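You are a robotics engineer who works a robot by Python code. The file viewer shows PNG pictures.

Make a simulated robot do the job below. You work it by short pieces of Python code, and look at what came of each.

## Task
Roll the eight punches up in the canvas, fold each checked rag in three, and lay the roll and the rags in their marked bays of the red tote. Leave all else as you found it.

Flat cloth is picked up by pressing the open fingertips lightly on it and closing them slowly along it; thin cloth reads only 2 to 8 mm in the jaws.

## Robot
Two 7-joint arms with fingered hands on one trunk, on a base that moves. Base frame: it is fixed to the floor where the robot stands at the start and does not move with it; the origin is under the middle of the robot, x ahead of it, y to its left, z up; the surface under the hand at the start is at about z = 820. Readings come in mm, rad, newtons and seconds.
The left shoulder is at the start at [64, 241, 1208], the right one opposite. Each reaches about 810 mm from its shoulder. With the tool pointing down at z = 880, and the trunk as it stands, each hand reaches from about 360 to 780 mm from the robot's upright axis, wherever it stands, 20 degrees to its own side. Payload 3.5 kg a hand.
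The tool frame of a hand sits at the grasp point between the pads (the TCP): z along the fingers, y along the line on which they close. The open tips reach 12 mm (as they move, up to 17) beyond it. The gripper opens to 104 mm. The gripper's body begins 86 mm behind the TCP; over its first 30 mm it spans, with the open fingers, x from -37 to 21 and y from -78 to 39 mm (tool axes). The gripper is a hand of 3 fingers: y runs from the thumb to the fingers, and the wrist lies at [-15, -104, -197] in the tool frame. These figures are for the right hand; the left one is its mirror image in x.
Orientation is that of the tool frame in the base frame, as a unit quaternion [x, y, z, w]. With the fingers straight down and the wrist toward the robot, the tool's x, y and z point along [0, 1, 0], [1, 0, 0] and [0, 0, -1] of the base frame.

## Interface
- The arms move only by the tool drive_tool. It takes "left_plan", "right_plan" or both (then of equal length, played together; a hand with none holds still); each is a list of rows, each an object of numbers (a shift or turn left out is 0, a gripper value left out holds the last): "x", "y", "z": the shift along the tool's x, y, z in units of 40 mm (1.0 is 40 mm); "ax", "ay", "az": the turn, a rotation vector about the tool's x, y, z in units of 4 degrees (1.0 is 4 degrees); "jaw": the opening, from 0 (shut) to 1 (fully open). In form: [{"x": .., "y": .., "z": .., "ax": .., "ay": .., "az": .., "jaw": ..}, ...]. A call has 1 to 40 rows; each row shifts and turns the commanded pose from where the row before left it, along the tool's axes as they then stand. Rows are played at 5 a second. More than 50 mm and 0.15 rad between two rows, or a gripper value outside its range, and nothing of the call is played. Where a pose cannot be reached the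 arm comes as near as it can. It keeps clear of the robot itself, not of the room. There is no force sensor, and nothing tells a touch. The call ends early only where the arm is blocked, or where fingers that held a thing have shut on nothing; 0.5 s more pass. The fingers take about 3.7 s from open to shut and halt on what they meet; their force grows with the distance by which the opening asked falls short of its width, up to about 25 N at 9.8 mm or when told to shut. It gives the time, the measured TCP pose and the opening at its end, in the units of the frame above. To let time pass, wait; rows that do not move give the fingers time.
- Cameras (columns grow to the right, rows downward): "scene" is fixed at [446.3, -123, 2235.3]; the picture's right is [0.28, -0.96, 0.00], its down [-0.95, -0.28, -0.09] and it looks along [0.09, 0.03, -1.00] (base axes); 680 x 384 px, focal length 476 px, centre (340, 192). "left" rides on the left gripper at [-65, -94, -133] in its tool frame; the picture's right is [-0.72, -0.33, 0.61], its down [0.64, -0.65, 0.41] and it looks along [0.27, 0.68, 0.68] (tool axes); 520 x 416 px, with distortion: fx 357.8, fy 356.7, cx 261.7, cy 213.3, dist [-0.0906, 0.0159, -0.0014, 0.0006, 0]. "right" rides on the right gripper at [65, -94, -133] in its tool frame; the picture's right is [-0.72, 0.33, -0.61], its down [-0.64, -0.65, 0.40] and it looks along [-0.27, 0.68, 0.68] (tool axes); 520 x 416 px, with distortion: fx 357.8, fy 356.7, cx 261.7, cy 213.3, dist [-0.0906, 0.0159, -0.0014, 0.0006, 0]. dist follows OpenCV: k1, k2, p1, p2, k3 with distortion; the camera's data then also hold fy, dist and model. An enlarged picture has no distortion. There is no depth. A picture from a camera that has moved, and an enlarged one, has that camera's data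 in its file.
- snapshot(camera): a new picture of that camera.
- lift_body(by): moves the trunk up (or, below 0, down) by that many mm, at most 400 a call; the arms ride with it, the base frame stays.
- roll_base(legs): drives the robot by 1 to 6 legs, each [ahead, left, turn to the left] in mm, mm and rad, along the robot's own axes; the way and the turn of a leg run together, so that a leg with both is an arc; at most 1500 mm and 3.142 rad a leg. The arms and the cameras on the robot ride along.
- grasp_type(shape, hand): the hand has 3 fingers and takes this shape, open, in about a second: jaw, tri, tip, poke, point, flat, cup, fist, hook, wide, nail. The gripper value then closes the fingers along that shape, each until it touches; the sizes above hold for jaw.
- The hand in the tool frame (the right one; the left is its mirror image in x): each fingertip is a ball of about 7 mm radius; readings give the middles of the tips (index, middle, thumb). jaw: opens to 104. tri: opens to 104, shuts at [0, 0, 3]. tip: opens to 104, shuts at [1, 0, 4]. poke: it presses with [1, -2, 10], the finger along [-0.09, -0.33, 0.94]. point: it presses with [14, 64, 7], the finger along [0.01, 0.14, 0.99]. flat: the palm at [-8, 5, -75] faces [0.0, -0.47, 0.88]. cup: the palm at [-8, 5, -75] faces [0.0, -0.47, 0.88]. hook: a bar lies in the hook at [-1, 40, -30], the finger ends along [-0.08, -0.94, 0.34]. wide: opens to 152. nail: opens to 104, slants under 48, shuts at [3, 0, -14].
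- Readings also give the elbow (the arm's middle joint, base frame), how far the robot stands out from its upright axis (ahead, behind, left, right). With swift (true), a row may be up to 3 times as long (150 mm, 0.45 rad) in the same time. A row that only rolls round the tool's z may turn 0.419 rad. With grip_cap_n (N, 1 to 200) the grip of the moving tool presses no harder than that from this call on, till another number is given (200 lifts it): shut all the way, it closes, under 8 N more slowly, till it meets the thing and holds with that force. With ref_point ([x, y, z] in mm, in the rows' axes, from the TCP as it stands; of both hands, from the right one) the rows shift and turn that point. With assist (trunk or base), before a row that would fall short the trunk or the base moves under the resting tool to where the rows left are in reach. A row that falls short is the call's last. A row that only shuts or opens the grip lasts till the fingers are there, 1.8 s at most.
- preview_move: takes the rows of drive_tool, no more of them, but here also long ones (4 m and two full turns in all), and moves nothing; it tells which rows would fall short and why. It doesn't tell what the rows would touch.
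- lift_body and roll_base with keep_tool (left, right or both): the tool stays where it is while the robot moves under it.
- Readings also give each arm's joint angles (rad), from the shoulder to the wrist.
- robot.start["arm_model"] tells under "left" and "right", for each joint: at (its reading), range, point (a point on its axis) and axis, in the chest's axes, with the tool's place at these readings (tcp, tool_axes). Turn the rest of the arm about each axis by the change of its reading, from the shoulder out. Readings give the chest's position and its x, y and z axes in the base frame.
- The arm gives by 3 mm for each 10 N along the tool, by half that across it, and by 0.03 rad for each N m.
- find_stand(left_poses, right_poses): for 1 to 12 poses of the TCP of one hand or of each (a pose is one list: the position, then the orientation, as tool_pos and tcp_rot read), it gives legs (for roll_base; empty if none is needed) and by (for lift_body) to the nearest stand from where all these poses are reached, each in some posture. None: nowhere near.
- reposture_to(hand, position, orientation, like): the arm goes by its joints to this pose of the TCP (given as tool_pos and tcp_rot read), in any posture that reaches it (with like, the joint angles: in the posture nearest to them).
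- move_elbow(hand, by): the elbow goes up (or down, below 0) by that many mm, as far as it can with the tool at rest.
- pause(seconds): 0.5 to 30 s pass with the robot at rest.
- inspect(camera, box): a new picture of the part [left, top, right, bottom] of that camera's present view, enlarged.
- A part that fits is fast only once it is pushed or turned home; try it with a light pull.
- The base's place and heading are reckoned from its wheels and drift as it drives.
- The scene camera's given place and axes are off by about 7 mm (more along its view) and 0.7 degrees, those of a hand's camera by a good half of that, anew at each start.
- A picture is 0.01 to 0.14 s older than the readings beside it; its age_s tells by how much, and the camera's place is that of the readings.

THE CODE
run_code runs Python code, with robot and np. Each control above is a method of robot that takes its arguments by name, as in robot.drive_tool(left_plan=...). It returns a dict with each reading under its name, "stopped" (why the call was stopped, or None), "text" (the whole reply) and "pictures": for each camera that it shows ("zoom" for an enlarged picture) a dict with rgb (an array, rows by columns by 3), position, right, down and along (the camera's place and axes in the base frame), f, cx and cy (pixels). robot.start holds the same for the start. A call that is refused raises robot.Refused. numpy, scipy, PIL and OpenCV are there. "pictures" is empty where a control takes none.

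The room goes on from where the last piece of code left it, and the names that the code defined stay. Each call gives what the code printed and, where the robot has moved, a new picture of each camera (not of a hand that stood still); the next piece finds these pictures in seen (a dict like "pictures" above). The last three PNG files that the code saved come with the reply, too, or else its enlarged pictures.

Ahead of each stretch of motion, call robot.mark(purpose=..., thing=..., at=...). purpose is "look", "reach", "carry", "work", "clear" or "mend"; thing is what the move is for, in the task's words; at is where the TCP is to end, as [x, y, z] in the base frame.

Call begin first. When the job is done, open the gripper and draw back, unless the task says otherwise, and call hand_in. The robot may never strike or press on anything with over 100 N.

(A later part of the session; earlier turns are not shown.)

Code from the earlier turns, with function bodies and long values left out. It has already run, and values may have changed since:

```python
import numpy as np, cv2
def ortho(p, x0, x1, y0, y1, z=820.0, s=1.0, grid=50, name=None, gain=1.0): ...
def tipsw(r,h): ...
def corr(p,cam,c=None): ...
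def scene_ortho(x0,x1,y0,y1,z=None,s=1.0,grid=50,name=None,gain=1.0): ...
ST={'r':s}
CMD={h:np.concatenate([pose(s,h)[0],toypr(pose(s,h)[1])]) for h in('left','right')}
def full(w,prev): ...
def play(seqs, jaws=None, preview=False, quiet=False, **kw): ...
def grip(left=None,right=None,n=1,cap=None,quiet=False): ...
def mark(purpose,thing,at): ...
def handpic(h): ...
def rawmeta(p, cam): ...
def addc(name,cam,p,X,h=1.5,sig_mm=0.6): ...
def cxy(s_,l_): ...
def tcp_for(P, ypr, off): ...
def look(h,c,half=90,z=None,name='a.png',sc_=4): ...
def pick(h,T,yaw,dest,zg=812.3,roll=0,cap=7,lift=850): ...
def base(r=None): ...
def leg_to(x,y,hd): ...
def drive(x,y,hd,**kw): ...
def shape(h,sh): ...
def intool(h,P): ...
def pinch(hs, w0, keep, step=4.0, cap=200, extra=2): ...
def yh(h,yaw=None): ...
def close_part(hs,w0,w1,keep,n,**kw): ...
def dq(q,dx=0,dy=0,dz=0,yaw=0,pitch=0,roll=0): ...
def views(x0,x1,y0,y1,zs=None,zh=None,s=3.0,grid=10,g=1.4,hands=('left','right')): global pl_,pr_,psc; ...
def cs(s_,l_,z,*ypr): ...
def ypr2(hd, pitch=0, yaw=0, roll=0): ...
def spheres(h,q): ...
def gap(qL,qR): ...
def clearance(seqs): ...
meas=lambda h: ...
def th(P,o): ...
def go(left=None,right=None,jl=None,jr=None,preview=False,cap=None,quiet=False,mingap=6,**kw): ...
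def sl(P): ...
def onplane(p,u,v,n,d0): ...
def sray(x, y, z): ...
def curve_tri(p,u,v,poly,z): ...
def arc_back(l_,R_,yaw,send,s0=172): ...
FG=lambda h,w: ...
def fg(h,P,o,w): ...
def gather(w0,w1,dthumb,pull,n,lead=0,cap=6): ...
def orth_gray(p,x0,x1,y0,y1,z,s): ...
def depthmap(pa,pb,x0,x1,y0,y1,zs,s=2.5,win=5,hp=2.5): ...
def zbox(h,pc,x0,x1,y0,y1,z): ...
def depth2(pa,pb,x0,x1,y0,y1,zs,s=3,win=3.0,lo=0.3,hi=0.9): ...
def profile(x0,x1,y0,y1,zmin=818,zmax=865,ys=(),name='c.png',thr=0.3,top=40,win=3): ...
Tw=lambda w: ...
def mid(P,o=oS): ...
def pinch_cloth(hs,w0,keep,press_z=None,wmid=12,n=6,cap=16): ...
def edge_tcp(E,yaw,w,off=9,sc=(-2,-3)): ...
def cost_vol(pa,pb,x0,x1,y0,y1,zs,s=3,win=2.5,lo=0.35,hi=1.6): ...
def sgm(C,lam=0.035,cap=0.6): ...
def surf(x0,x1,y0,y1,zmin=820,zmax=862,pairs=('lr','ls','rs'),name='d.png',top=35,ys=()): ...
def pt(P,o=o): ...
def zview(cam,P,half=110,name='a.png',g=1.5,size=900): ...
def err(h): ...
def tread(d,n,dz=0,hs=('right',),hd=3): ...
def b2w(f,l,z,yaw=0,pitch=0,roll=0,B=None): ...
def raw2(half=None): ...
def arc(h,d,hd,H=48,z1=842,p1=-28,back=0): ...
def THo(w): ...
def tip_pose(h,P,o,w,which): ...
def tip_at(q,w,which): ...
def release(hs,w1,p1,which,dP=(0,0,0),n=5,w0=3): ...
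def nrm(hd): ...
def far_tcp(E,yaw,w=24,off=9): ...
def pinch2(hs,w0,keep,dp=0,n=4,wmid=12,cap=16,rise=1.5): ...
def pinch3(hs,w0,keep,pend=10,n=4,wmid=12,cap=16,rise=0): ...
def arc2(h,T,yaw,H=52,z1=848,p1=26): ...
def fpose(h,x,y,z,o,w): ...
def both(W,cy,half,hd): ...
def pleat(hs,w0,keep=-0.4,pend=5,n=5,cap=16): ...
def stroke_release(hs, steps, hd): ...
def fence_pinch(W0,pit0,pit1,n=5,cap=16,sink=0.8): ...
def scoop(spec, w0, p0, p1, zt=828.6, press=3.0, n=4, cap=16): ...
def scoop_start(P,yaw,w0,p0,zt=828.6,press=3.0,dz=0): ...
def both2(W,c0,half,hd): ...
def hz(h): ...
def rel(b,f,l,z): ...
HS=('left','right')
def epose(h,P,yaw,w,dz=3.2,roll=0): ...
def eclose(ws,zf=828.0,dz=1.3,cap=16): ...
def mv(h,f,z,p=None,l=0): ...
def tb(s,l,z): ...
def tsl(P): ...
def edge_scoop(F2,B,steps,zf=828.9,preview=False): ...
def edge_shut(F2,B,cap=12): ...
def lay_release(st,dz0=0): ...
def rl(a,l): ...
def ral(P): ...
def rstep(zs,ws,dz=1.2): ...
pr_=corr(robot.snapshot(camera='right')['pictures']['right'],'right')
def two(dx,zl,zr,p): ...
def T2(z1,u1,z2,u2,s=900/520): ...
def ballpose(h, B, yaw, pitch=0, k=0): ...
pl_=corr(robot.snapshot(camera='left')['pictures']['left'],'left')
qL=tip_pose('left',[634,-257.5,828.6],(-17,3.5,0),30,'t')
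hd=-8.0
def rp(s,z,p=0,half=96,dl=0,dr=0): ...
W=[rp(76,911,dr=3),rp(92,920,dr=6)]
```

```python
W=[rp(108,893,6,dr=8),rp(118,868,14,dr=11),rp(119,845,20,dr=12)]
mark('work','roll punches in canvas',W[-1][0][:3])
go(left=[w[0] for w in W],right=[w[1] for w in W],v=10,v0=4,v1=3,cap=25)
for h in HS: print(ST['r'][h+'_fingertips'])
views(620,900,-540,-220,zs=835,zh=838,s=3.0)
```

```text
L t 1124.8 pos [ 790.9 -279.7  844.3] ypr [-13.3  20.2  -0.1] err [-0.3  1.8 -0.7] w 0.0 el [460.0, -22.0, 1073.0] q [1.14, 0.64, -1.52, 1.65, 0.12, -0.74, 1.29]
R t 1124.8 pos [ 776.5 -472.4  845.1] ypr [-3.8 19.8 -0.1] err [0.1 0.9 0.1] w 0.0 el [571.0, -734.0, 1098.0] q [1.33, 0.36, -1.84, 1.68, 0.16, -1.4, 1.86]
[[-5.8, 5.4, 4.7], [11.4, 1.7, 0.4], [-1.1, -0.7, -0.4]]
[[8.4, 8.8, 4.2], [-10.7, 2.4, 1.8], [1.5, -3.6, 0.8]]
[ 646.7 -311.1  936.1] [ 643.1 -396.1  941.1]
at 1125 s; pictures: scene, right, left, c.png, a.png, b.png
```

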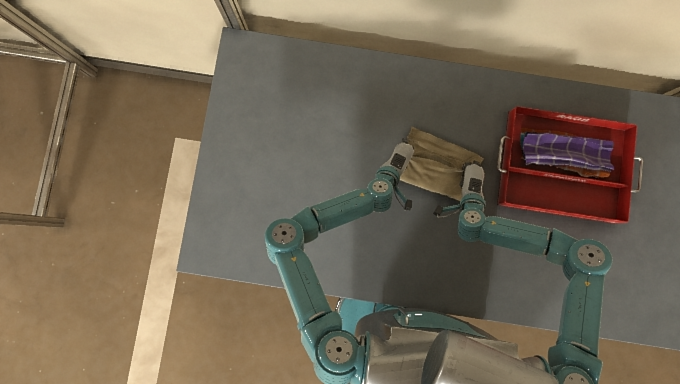

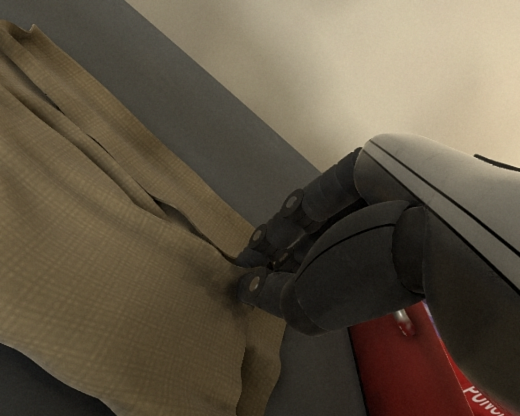

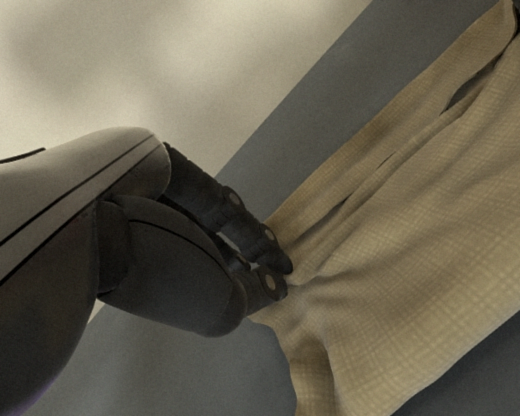

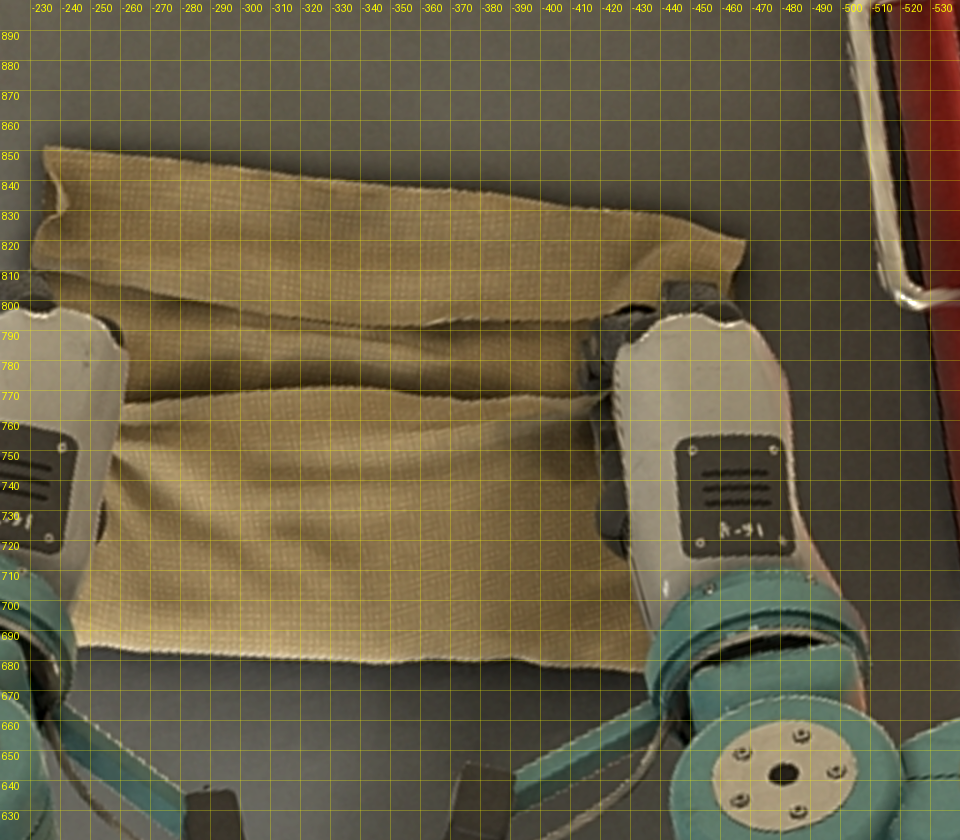

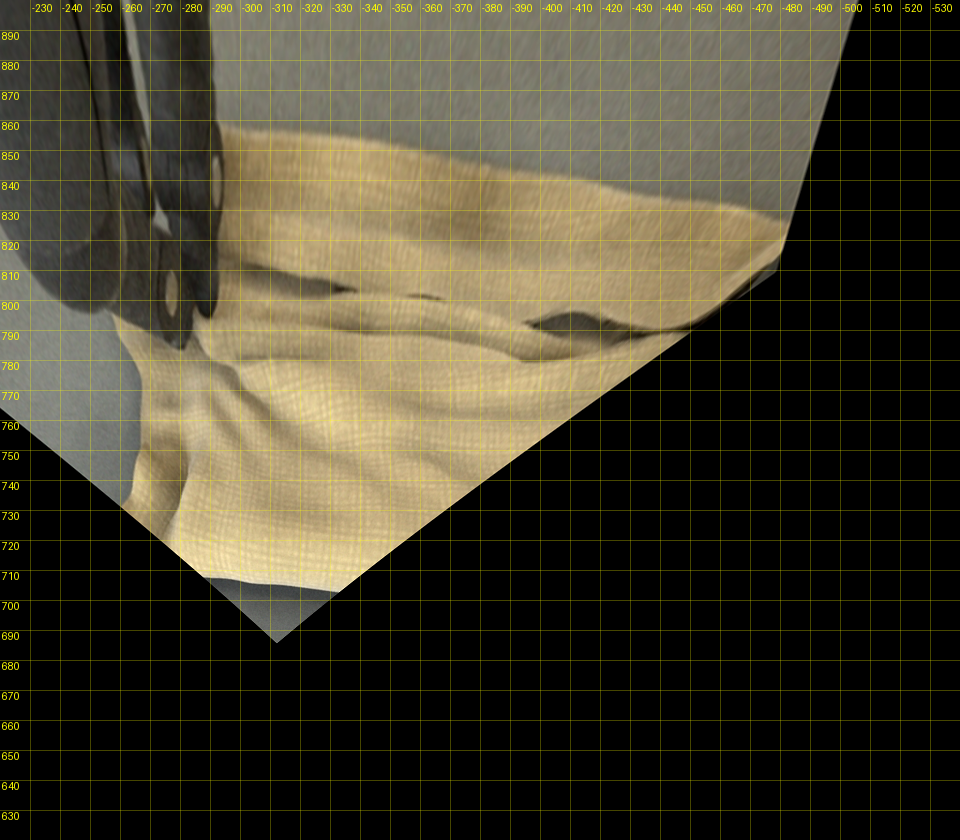

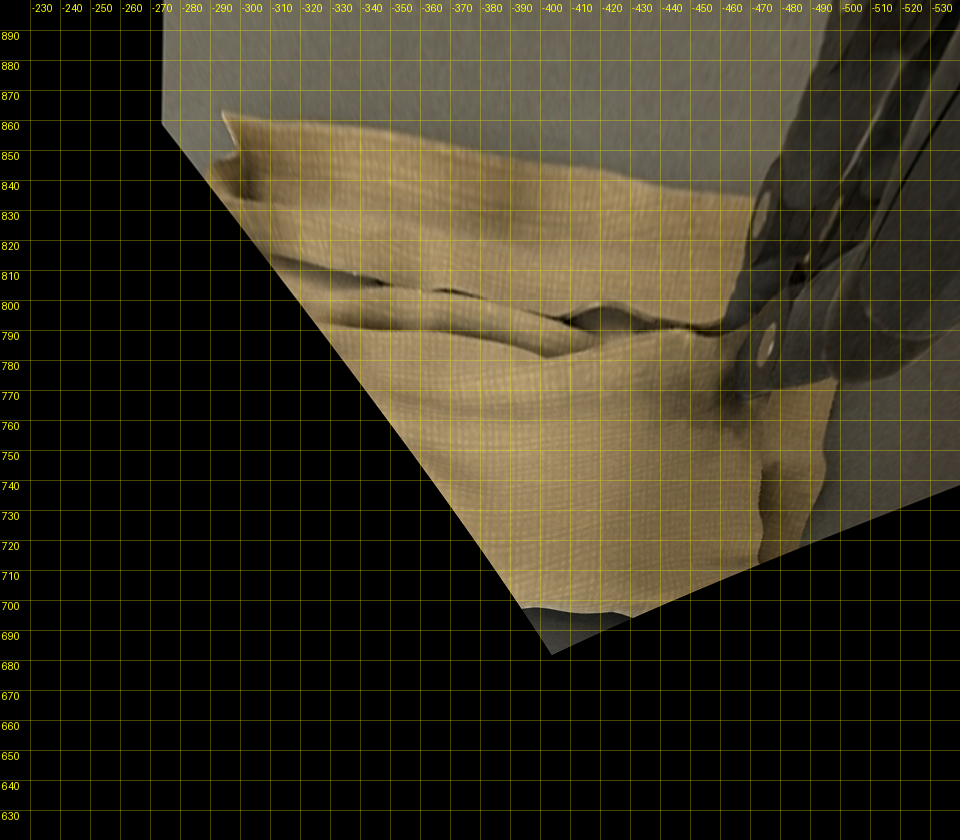

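```python
W=[rp(118,872,12,dr=11),rp(113,905,4,dr=10),rp(111,925,0,dr=10)]
mark('work','roll punches in canvas',W[-1][0][:3])
go(left=[w[0] for w in W],right=[w[1] for w in W],v=10,v0=4,v1=3,cap=25)
for h in HS: print(ST['r'][h+'_fingertips'])
views(620,900,-540,-220,zs=835,zh=838,s=3.0,hands=('right',))
```

```text
L t 1128.0 pos [ 783.2 -279.1  924.3] ypr [-13.2  -0.1   0.2] err [-0.1  1.3 -0.7] w 0.0 el [503.0, -32.0, 1159.0] q [1.51, 0.58, -1.59, 1.62, 0.92, -1.0, 0.9]
R t 1128.0 pos [ 767.1 -471.2  924.4] ypr [-3.9  0.2  0. ] err [ 0.6  0.7 -0.6] w 0.0 el [585.0, -746.0, 1156.0] q [1.52, 0.41, -1.63, 1.71, 0.74, -1.42, 1.55]
[[-6.2, 7.1, 4.0], [11.4, 1.7, 0.4], [-1.1, -0.7, -0.4]]
[[8.4, 8.8, 4.2], [-10.7, 2.4, 1.8], [1.5, -3.6, 0.8]]
[ 678.2 -320.1 1056.8] [ 674.  -397.5 1061.2]
at 1128 s; pictures: scene, right, left, c.png, b.png
```

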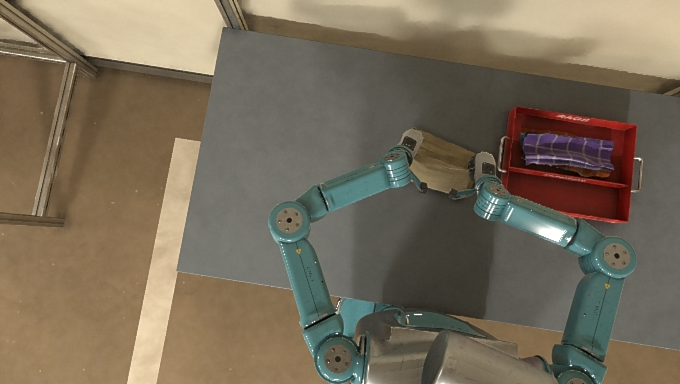

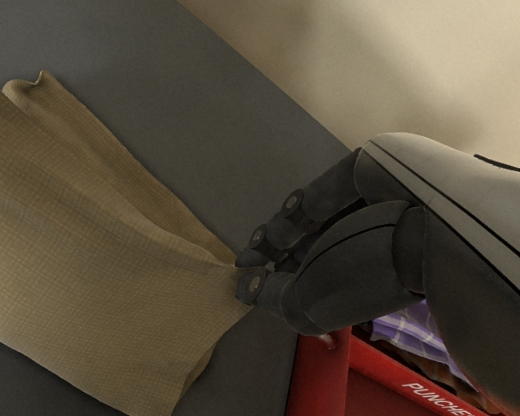

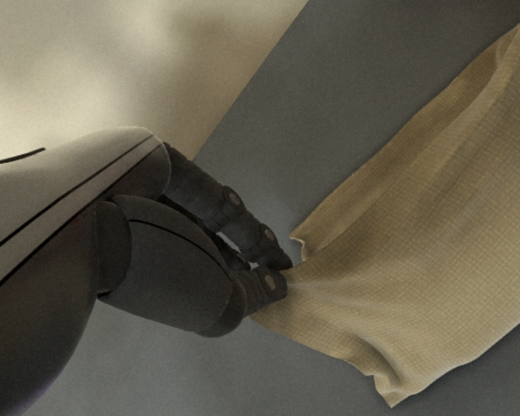

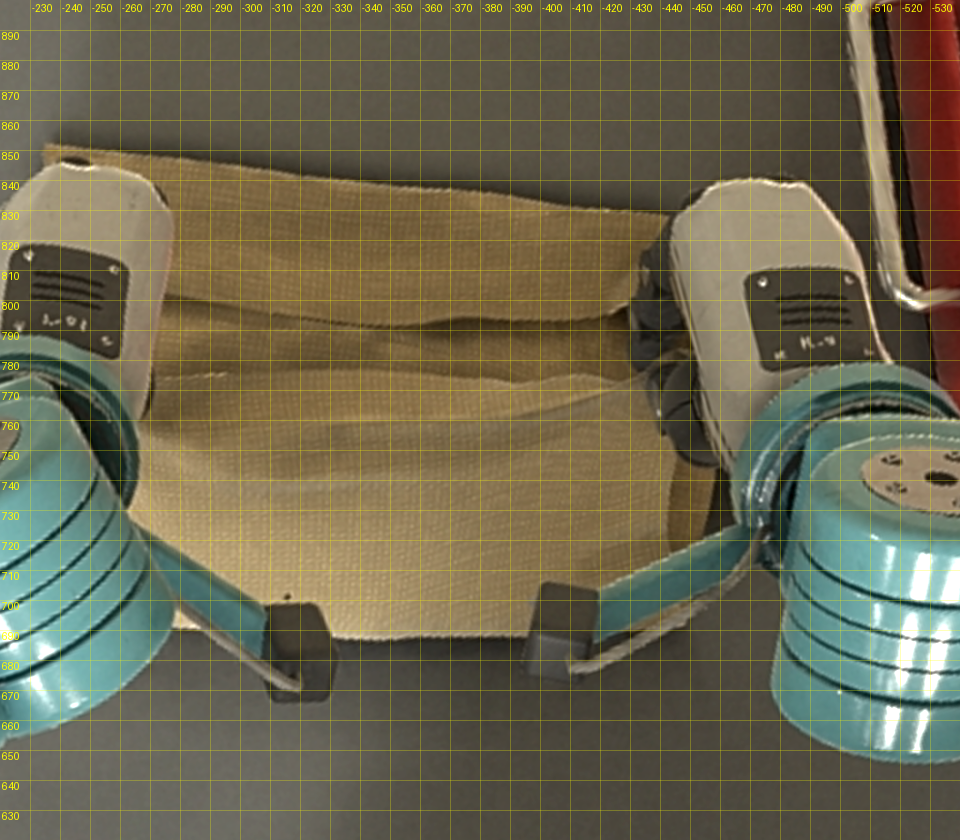

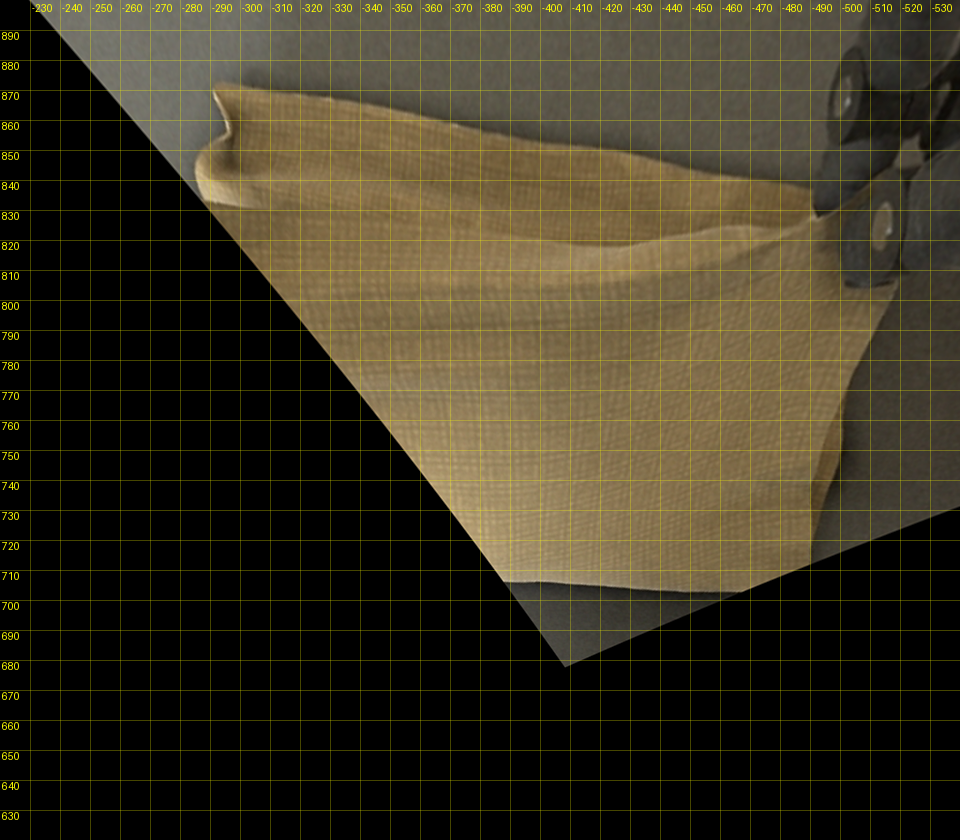

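```python
W=[rp(126,897,6,dr=10),rp(132,868,10,dr=11),rp(126,846,8,dr=11),rp(117,837.5,4,half=94,dr=11)]
mark('work','roll punches in canvas',W[-1][0][:3])
go(left=[w[0] for w in W],right=[w[1] for w in W],v=10,v0=4,v1=3,cap=25,blend=15)
for h in HS: print(np.round(tipsw(ST['r'],h),0).tolist())
views(620,900,-540,-220,zs=835,zh=838,s=3.0,hands=())
raw2(130)
```

```text
L t 1131.0 pos [ 788.4 -282.   836.9] ypr [-13.   4.   0.] err [-0.5  1.2 -0.6] w 0.0 el [495.0, -45.0, 1108.0] q [1.33, 0.54, -1.63, 1.5, 0.65, -0.82, 1.02]
R t 1131.0 pos [ 774.7 -470.3  837.3] ypr [-3.9  3.8  0. ] err [ 1.   0.6 -0.2] w 0.0 el [576.0, -733.0, 1109.0] q [1.36, 0.36, -1.73, 1.57, 0.51, -1.28, 1.65]
[[794.0, -290.0, 833.0], [793.0, -271.0, 837.0], [787.0, -283.0, 837.0]]
[[784.0, -463.0, 834.0], [776.0, -481.0, 836.0], [771.0, -469.0, 836.0]]
[ 674.6 -321.2  962.7] [ 673.  -396.2  967.9]
left [np.float64(141.94446622439966), np.float64(179.54243882325056), np.float64(401.94446622439966), np.float64(387.54243882325056)] (417, 520, 3) 1.3461538461538463
right [np.float64(127.31126368807799), np.float64(180.02577897288757), np.float64(387.311263688078), np.float64(388.02577897288757)] (417, 520, 3) 1.3461538461538463
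at 1132 s; pictures: scene, right, left, c.png, a.png, b.png
```

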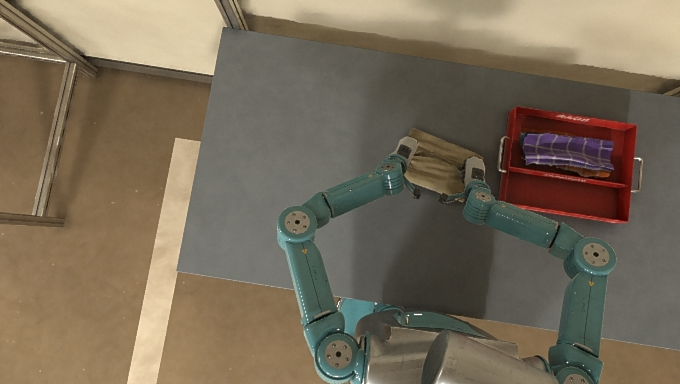

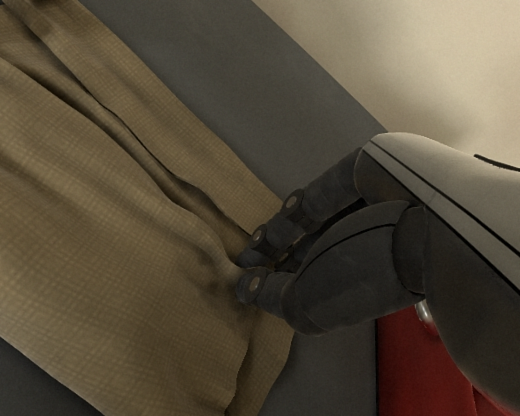

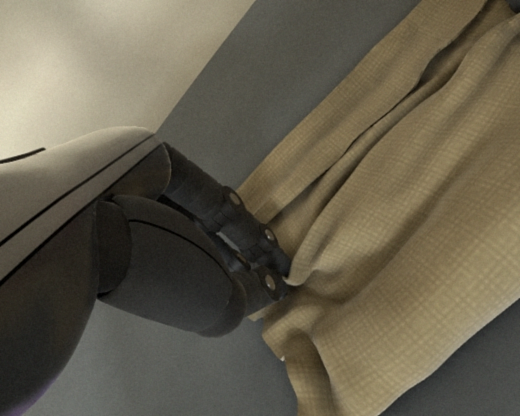

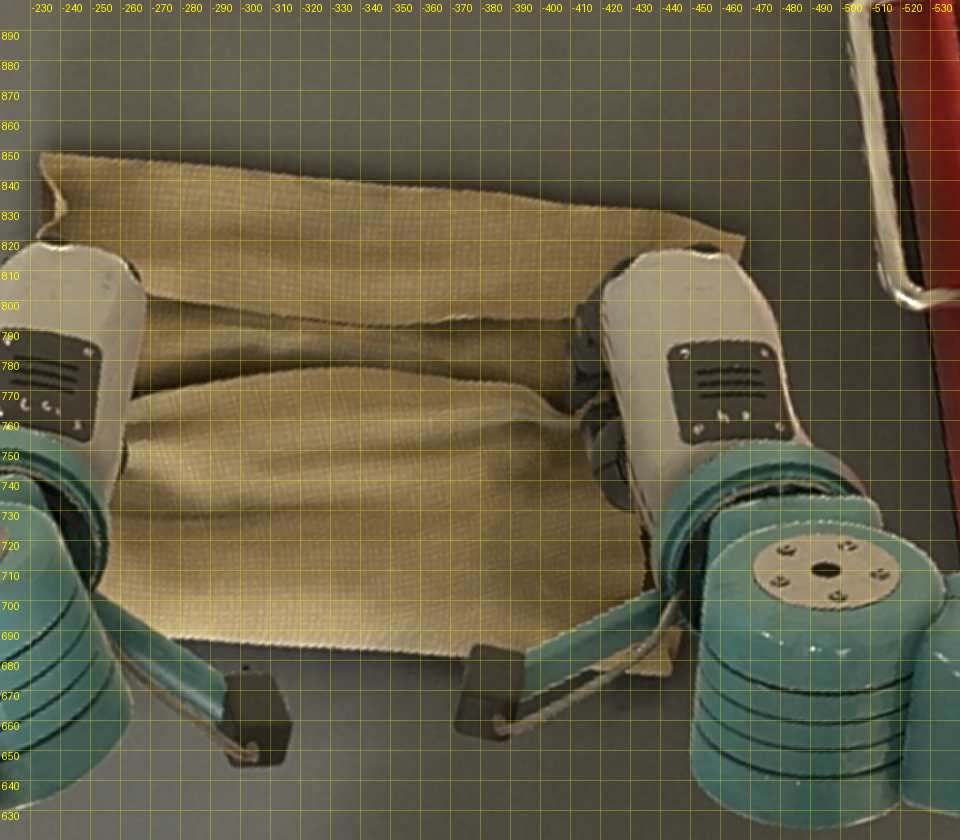

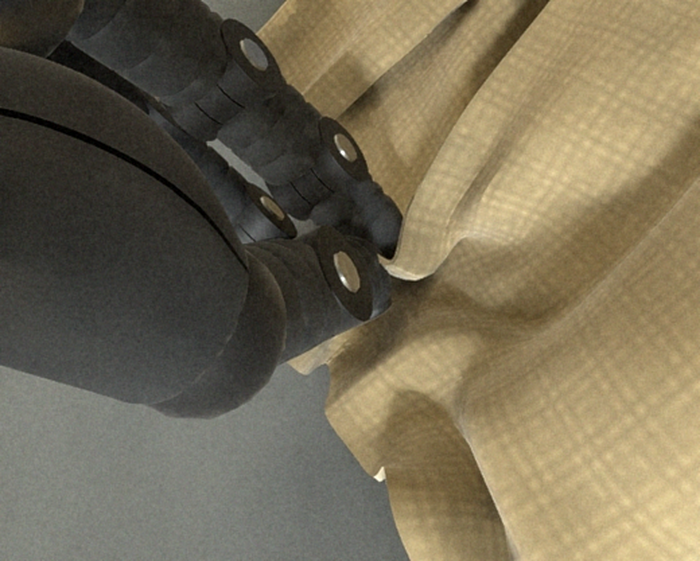

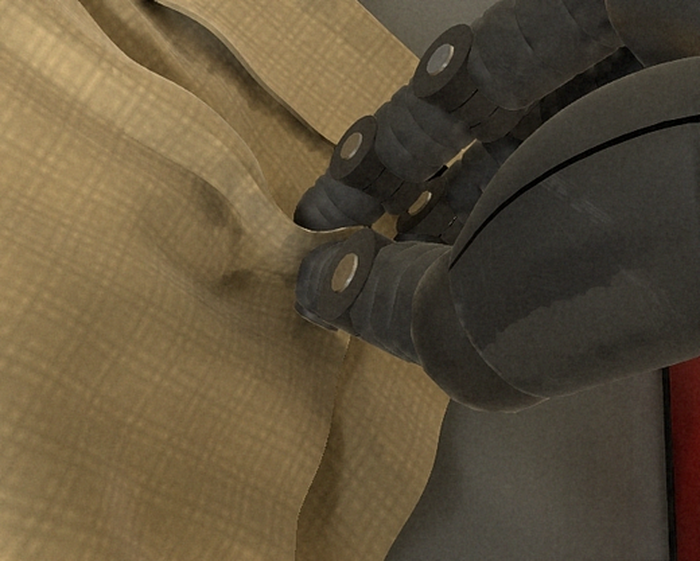

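```python
mark('clear','canvas near edge',(790,-283,865))
grip(left=18,right=18,n=2,quiet=True)
go(left=[dq(CMD['left'],3,0,24)],right=[dq(CMD['right'],3,0,24)],v=10,v1=8,quiet=True)
mark('reach','canvas far edge',(828,-303,875))
go(left=[(826,-302,878,-14,6,0)],right=[(806,-486,878,-2,6,0)],jl=26,jr=26,v=16,v0=8)
views(660,920,-540,-240,zs=832,zh=832,s=3.2)
pL1,pR1=pl_,pr_
```

```text
L t 1135.2 pos [ 825.7 -300.6  877.6] ypr [-13.9   6.   -0. ] err [-0.3  1.4 -0.4] w 24.0 el [514.0, -66.0, 1128.0] q [1.41, 0.46, -1.62, 1.4, 0.75, -0.81, 0.93]
R t 1135.2 pos [ 806.4 -486.   877.6] ypr [-2.2  5.8  0. ] err [ 0.4  0.  -0.4] w 25.6 el [580.0, -747.0, 1134.0] q [1.44, 0.41, -1.7, 1.57, 0.56, -1.24, 1.55]
[ 707.1 -336.8  999.6] [ 698.  -414.5 1004.2]
at 1135 s; pictures: scene, right, left, c.png, a.png, b.png
```

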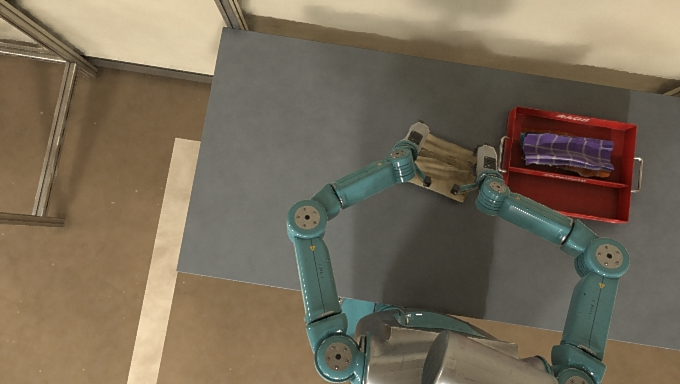

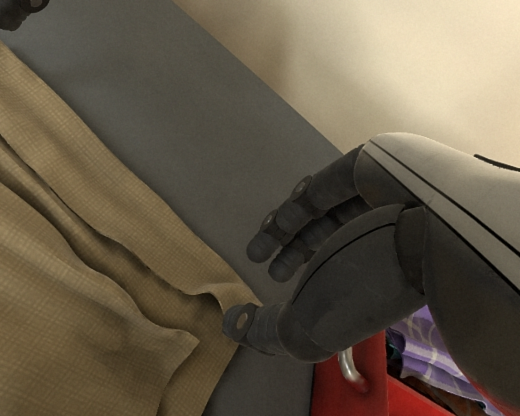

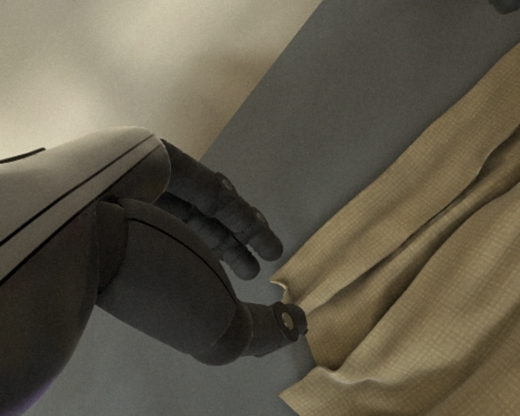

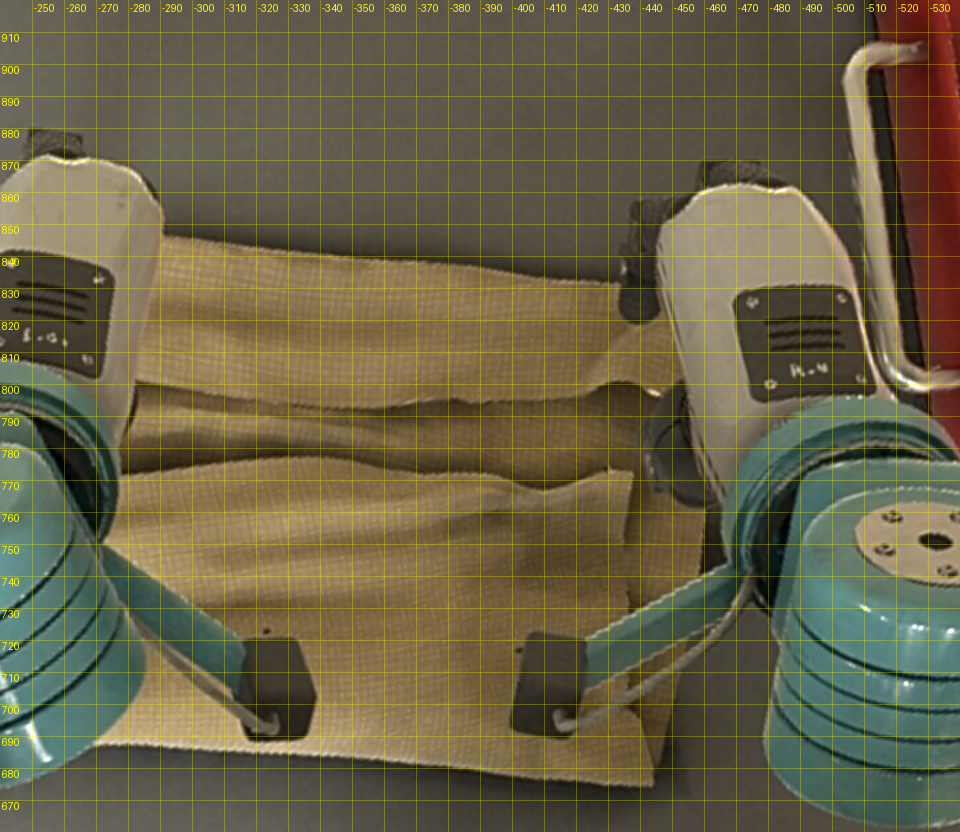

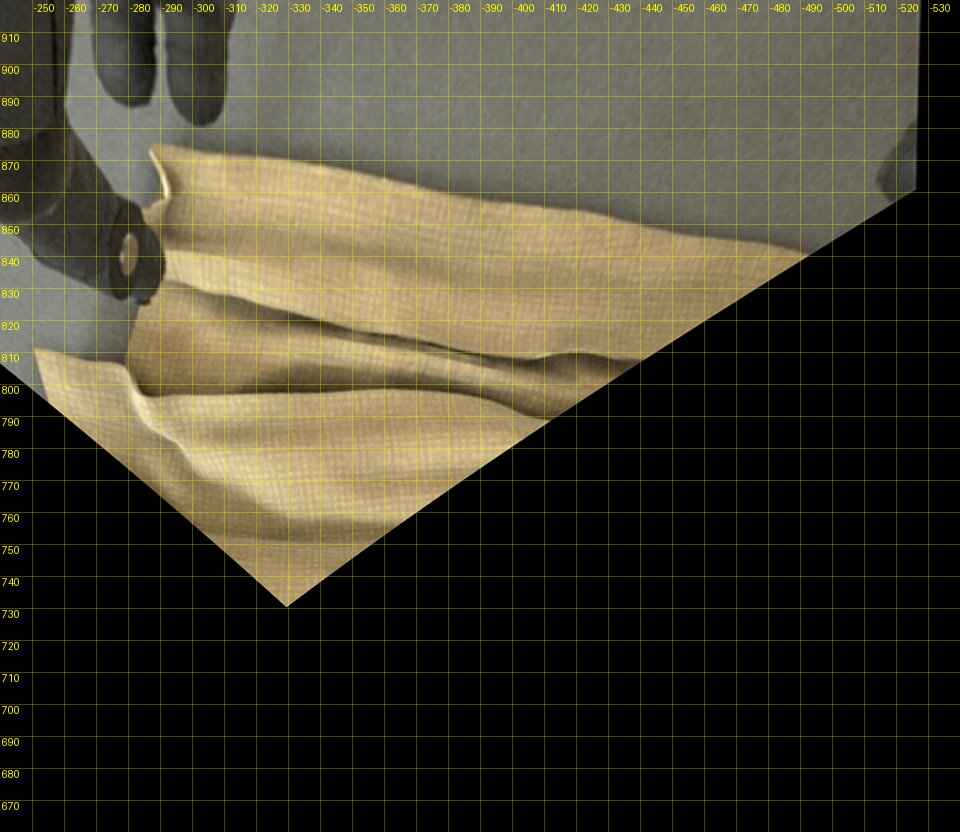

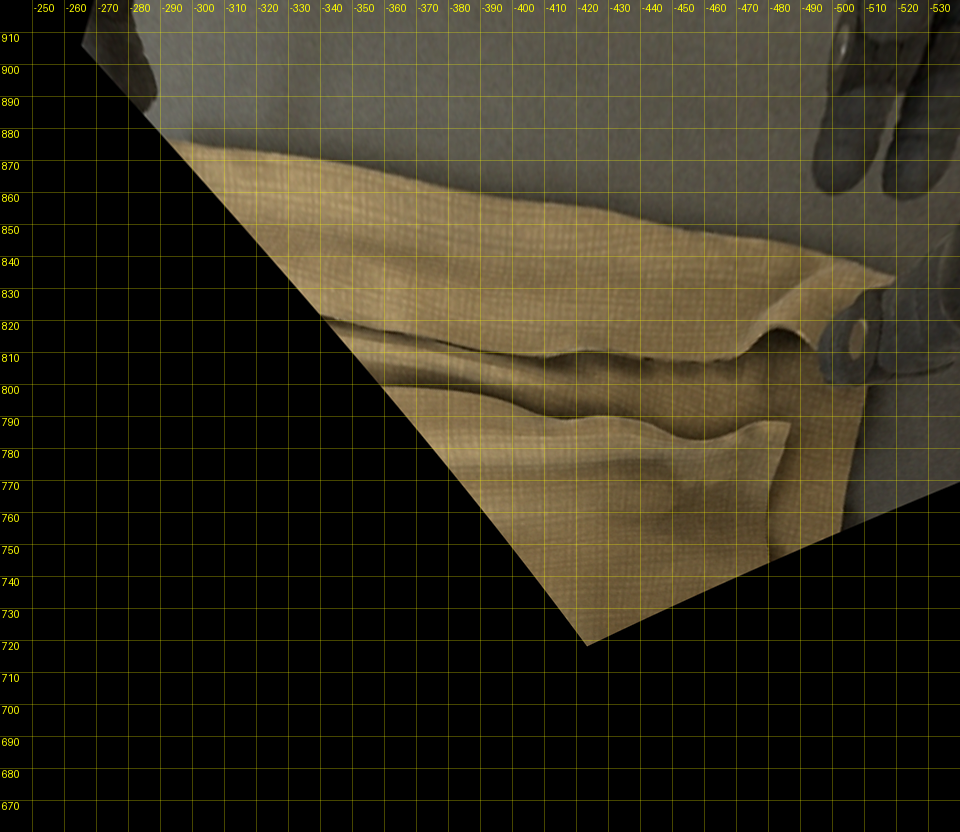

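```python
def tpose(h,E,yaw,w,zt,zf,off=9):
    pit=np.degrees(np.arcsin((zf-zt+1.3)/(w+15.)))
    T=np.array(E,float)-nrm(yaw)*off
    return tip_pose(h,[*T,zt],(yaw,pit,0),w,'t')
qL=tpose('left',(832,-298),-14,26,828.8,829.8,off=10); qR=tpose('right',(812,-483),-4,26,828.8,830.5,off=10)
print(np.round(qL,1),np.round(qR,1),gap(qL,qR))
go(left=[dq(qL,-2,0,14),qL],right=[dq(qR,-2,0,14),qR],v=12,v1=2.5,blend=8,quiet=True)
for h in HS: print(np.round(tipsw(ST['r'],h),1).tolist(),np.round(err(h),1))
pinch_cloth(HS,26,{'left':-0.5,'right':-0.3},n=4,cap=20)
mark('work','roll punches in canvas',(835,-298,850))
go(left=[dq(CMD['left'],-3,0,18)],right=[dq(CMD['right'],-3,0,18)],v=7)
for h in HS: print(ST['r'][h+'_fingertips'])
raw2(110)
```

```text
[ 841.5 -300.4  832.4  -14.     3.2    0. ] [ 821.7 -483.7  832.8   -4.     4.2    0. ] (np.float64(30.8), (np.int64(0), np.int64(0)))
[[859.3, -310.0, 831.4], [863.4, -293.3, 831.2], [821.7, -293.8, 829.5]] [-0.   1.2  1.8]
[[843.2, -477.8, 832.1], [840.8, -495.1, 831.7], [801.6, -481.3, 830.8]] [0.1 1.  2.1]
[[-5.9, 9.1, 3.7], [10.9, 9.7, 2.4], [-1.0, -5.8, 0.7]]
[[6.4, 9.8, 2.8], [-11.2, 9.9, 2.4], [1.9, -6.6, 0.8]]
L t 1139.6 pos [ 837.6 -297.5  833.1] ypr [-13.8   3.2   0.2] err [-0.5  2.  -0.8] w 4.8 el [521.0, -92.0, 1113.0] q [1.37, 0.37, -1.66, 1.18, 0.84, -0.71, 0.84]
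R t 1139.6 pos [ 820.2 -483.2  833.9] ypr [-4.1  4.  -0.1] err [ 0.6  0.3 -0.4] w 3.0 el [579.0, -724.0, 1113.0] q [1.38, 0.33, -1.73, 1.38, 0.56, -1.15, 1.55]
[[-7.8, 6.6, 2.9], [9.8, 7.0, 1.8], [-0.9, -4.5, 0.6]]
[[4.4, 7.5, 3.4], [-11.0, 4.4, 2.3], [-0.8, -5.0, 2.4]]
L t 1140.8 pos [ 834.6 -298.2  850.8] ypr [-13.8   3.1   0.2] err [-0.5  1.3 -1.1] w 3.6 el [521.0, -84.0, 1121.0] q [1.4, 0.39, -1.65, 1.25, 0.84, -0.76, 0.85]
R t 1140.8 pos [ 816.9 -483.2  851.7] ypr [-4.1  3.9 -0.2] err [ 0.3  0.3 -0.6] w 1.0 el [580.0, -730.0, 1121.0] q [1.41, 0.36, -1.71, 1.44, 0.58, -1.19, 1.54]
[[-7.8, 6.6, 2.9], [11.3, 6.8, 3.0], [-0.9, -4.5, 0.6]]
[[7.9, 7.0, 2.3], [-9.7, 4.3, 2.8], [0.7, -5.3, 2.2]]
left [np.float64(161.95731995617803), np.float64(195.21545284734924), np.float64(381.957319956178), np.float64(371.21545284734924)] (417, 520, 3) 1.3461538461538463
right [np.float64(147.83985248435147), np.float64(195.96005615929187), np.float64(367.83985248435147), np.float64(371.96005615929187)] (417, 520, 3) 1.3461538461538463
at 1141 s; pictures: scene, right, left, a.png, b.png
```

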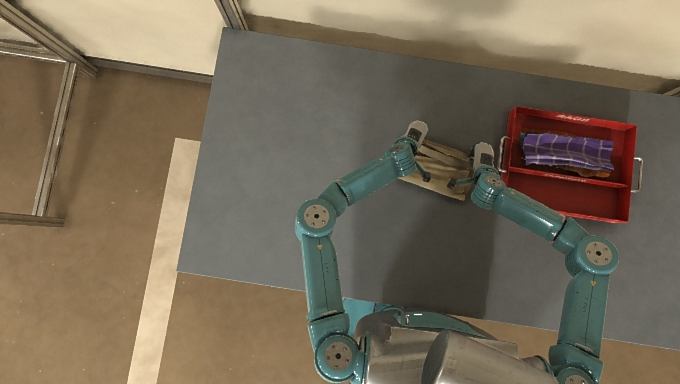

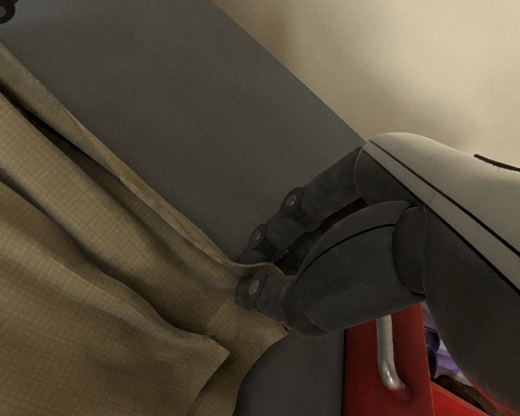

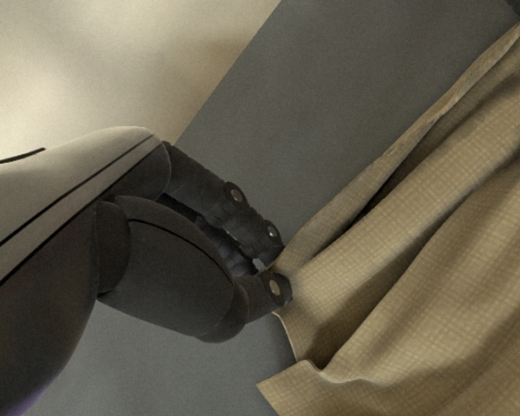

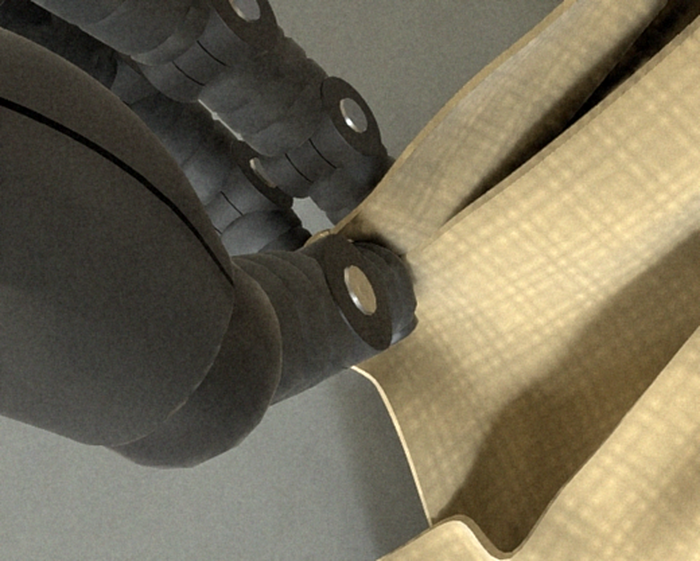

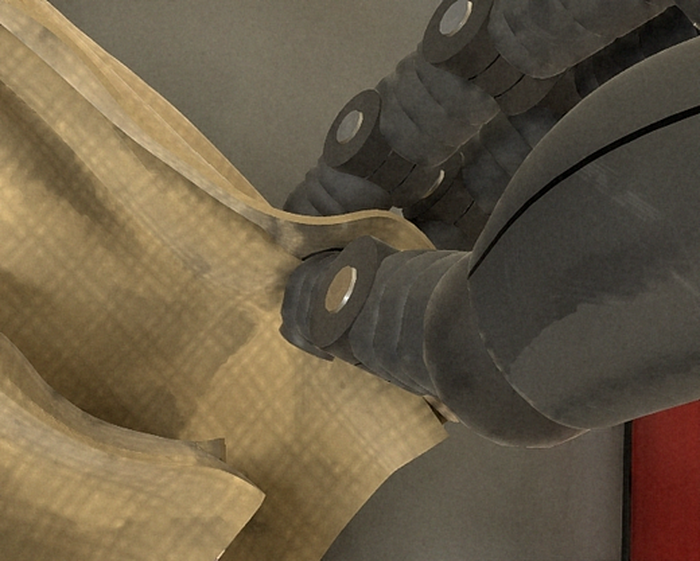

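```python
mark('mend','canvas far edge',(838,-298,852))
release(HS,16,12,'t',dP=(1,0,0),n=3)
raw2(110)
```

```text
L t 1142.3 pos [ 841.8 -299.2  853.4] ypr [-13.7  11.9   0. ] err [ 0.   1.7 -1.1] w 16.4 el [508.0, -70.0, 1105.0] q [1.33, 0.45, -1.61, 1.33, 0.56, -0.69, 1.03]
R t 1142.3 pos [ 824.3 -483.5  854.4] ypr [-4.2 11.8  0.4] err [ 0.8  0.4 -0.3] w 16.0 el [577.0, -734.0, 1113.0] q [1.38, 0.37, -1.73, 1.49, 0.39, -1.21, 1.66]
[[855.0, -308.0, 852.0], [859.0, -292.0, 853.0], [827.0, -295.0, 848.0]]
[[841.0, -477.0, 853.0], [839.0, -496.0, 854.0], [810.0, -482.0, 849.0]]
left [np.float64(161.66249236852832), np.float64(194.7940596490909), np.float64(381.6624923685283), np.float64(370.7940596490909)] (417, 520, 3) 1.3461538461538463
right [np.float64(147.8353016572231), np.float64(196.33542202357336), np.float64(367.8353016572231), np.float64(372.33542202357336)] (417, 520, 3) 1.3461538461538463
at 1142 s; pictures: scene, right, left, a.png, b.png
```

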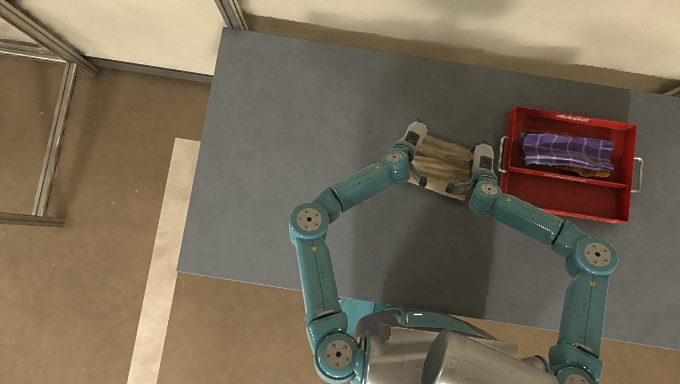

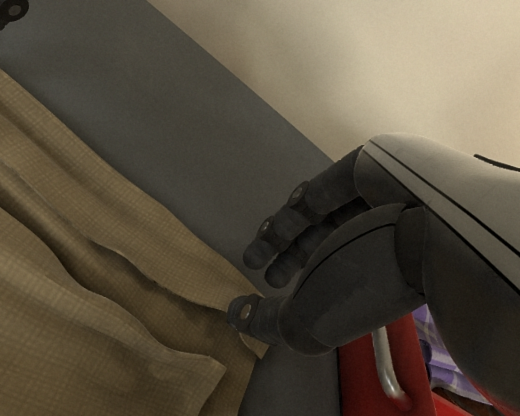

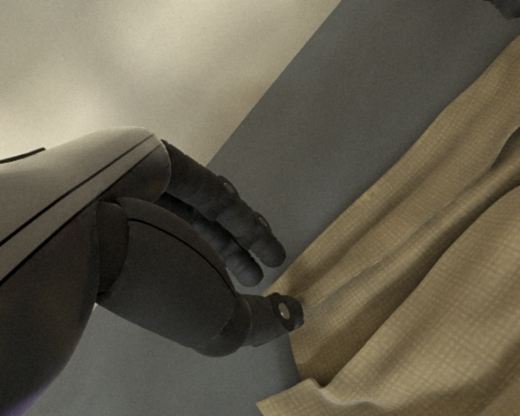

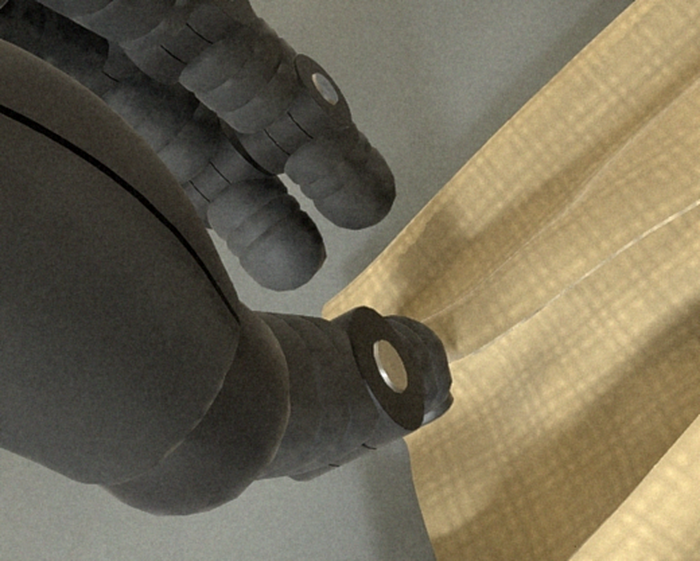

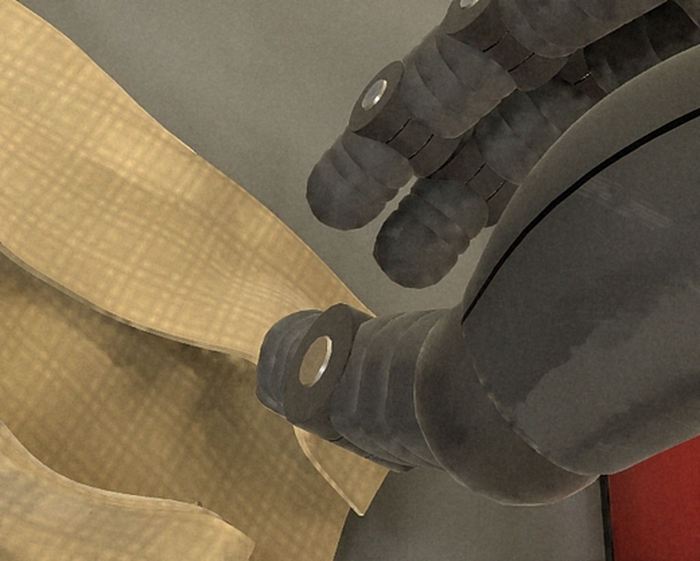

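```python
pl_=corr(robot.snapshot(camera='left')['pictures']['left'],'left'); pr_=corr(robot.snapshot(camera='right')['pictures']['right'],'right')
ortho(pl_,780,890,-390,-260,z=830,s=6.5,grid=10,name='a.png',gain=1.4)
ortho(pr_,760,870,-530,-400,z=830,s=6.5,grid=10,name='b.png',gain=1.7)
scene_ortho(740,880,-480,-220,z=830,s=3.6,grid=10,name='c.png',gain=1.25)
print(pl_['position'],pr_['position'])
```

```text
[ 711.7 -332.8  964. ] [ 705.9 -408.1  969.2]
at 1142 s; pictures: a.png, b.png, c.png
```

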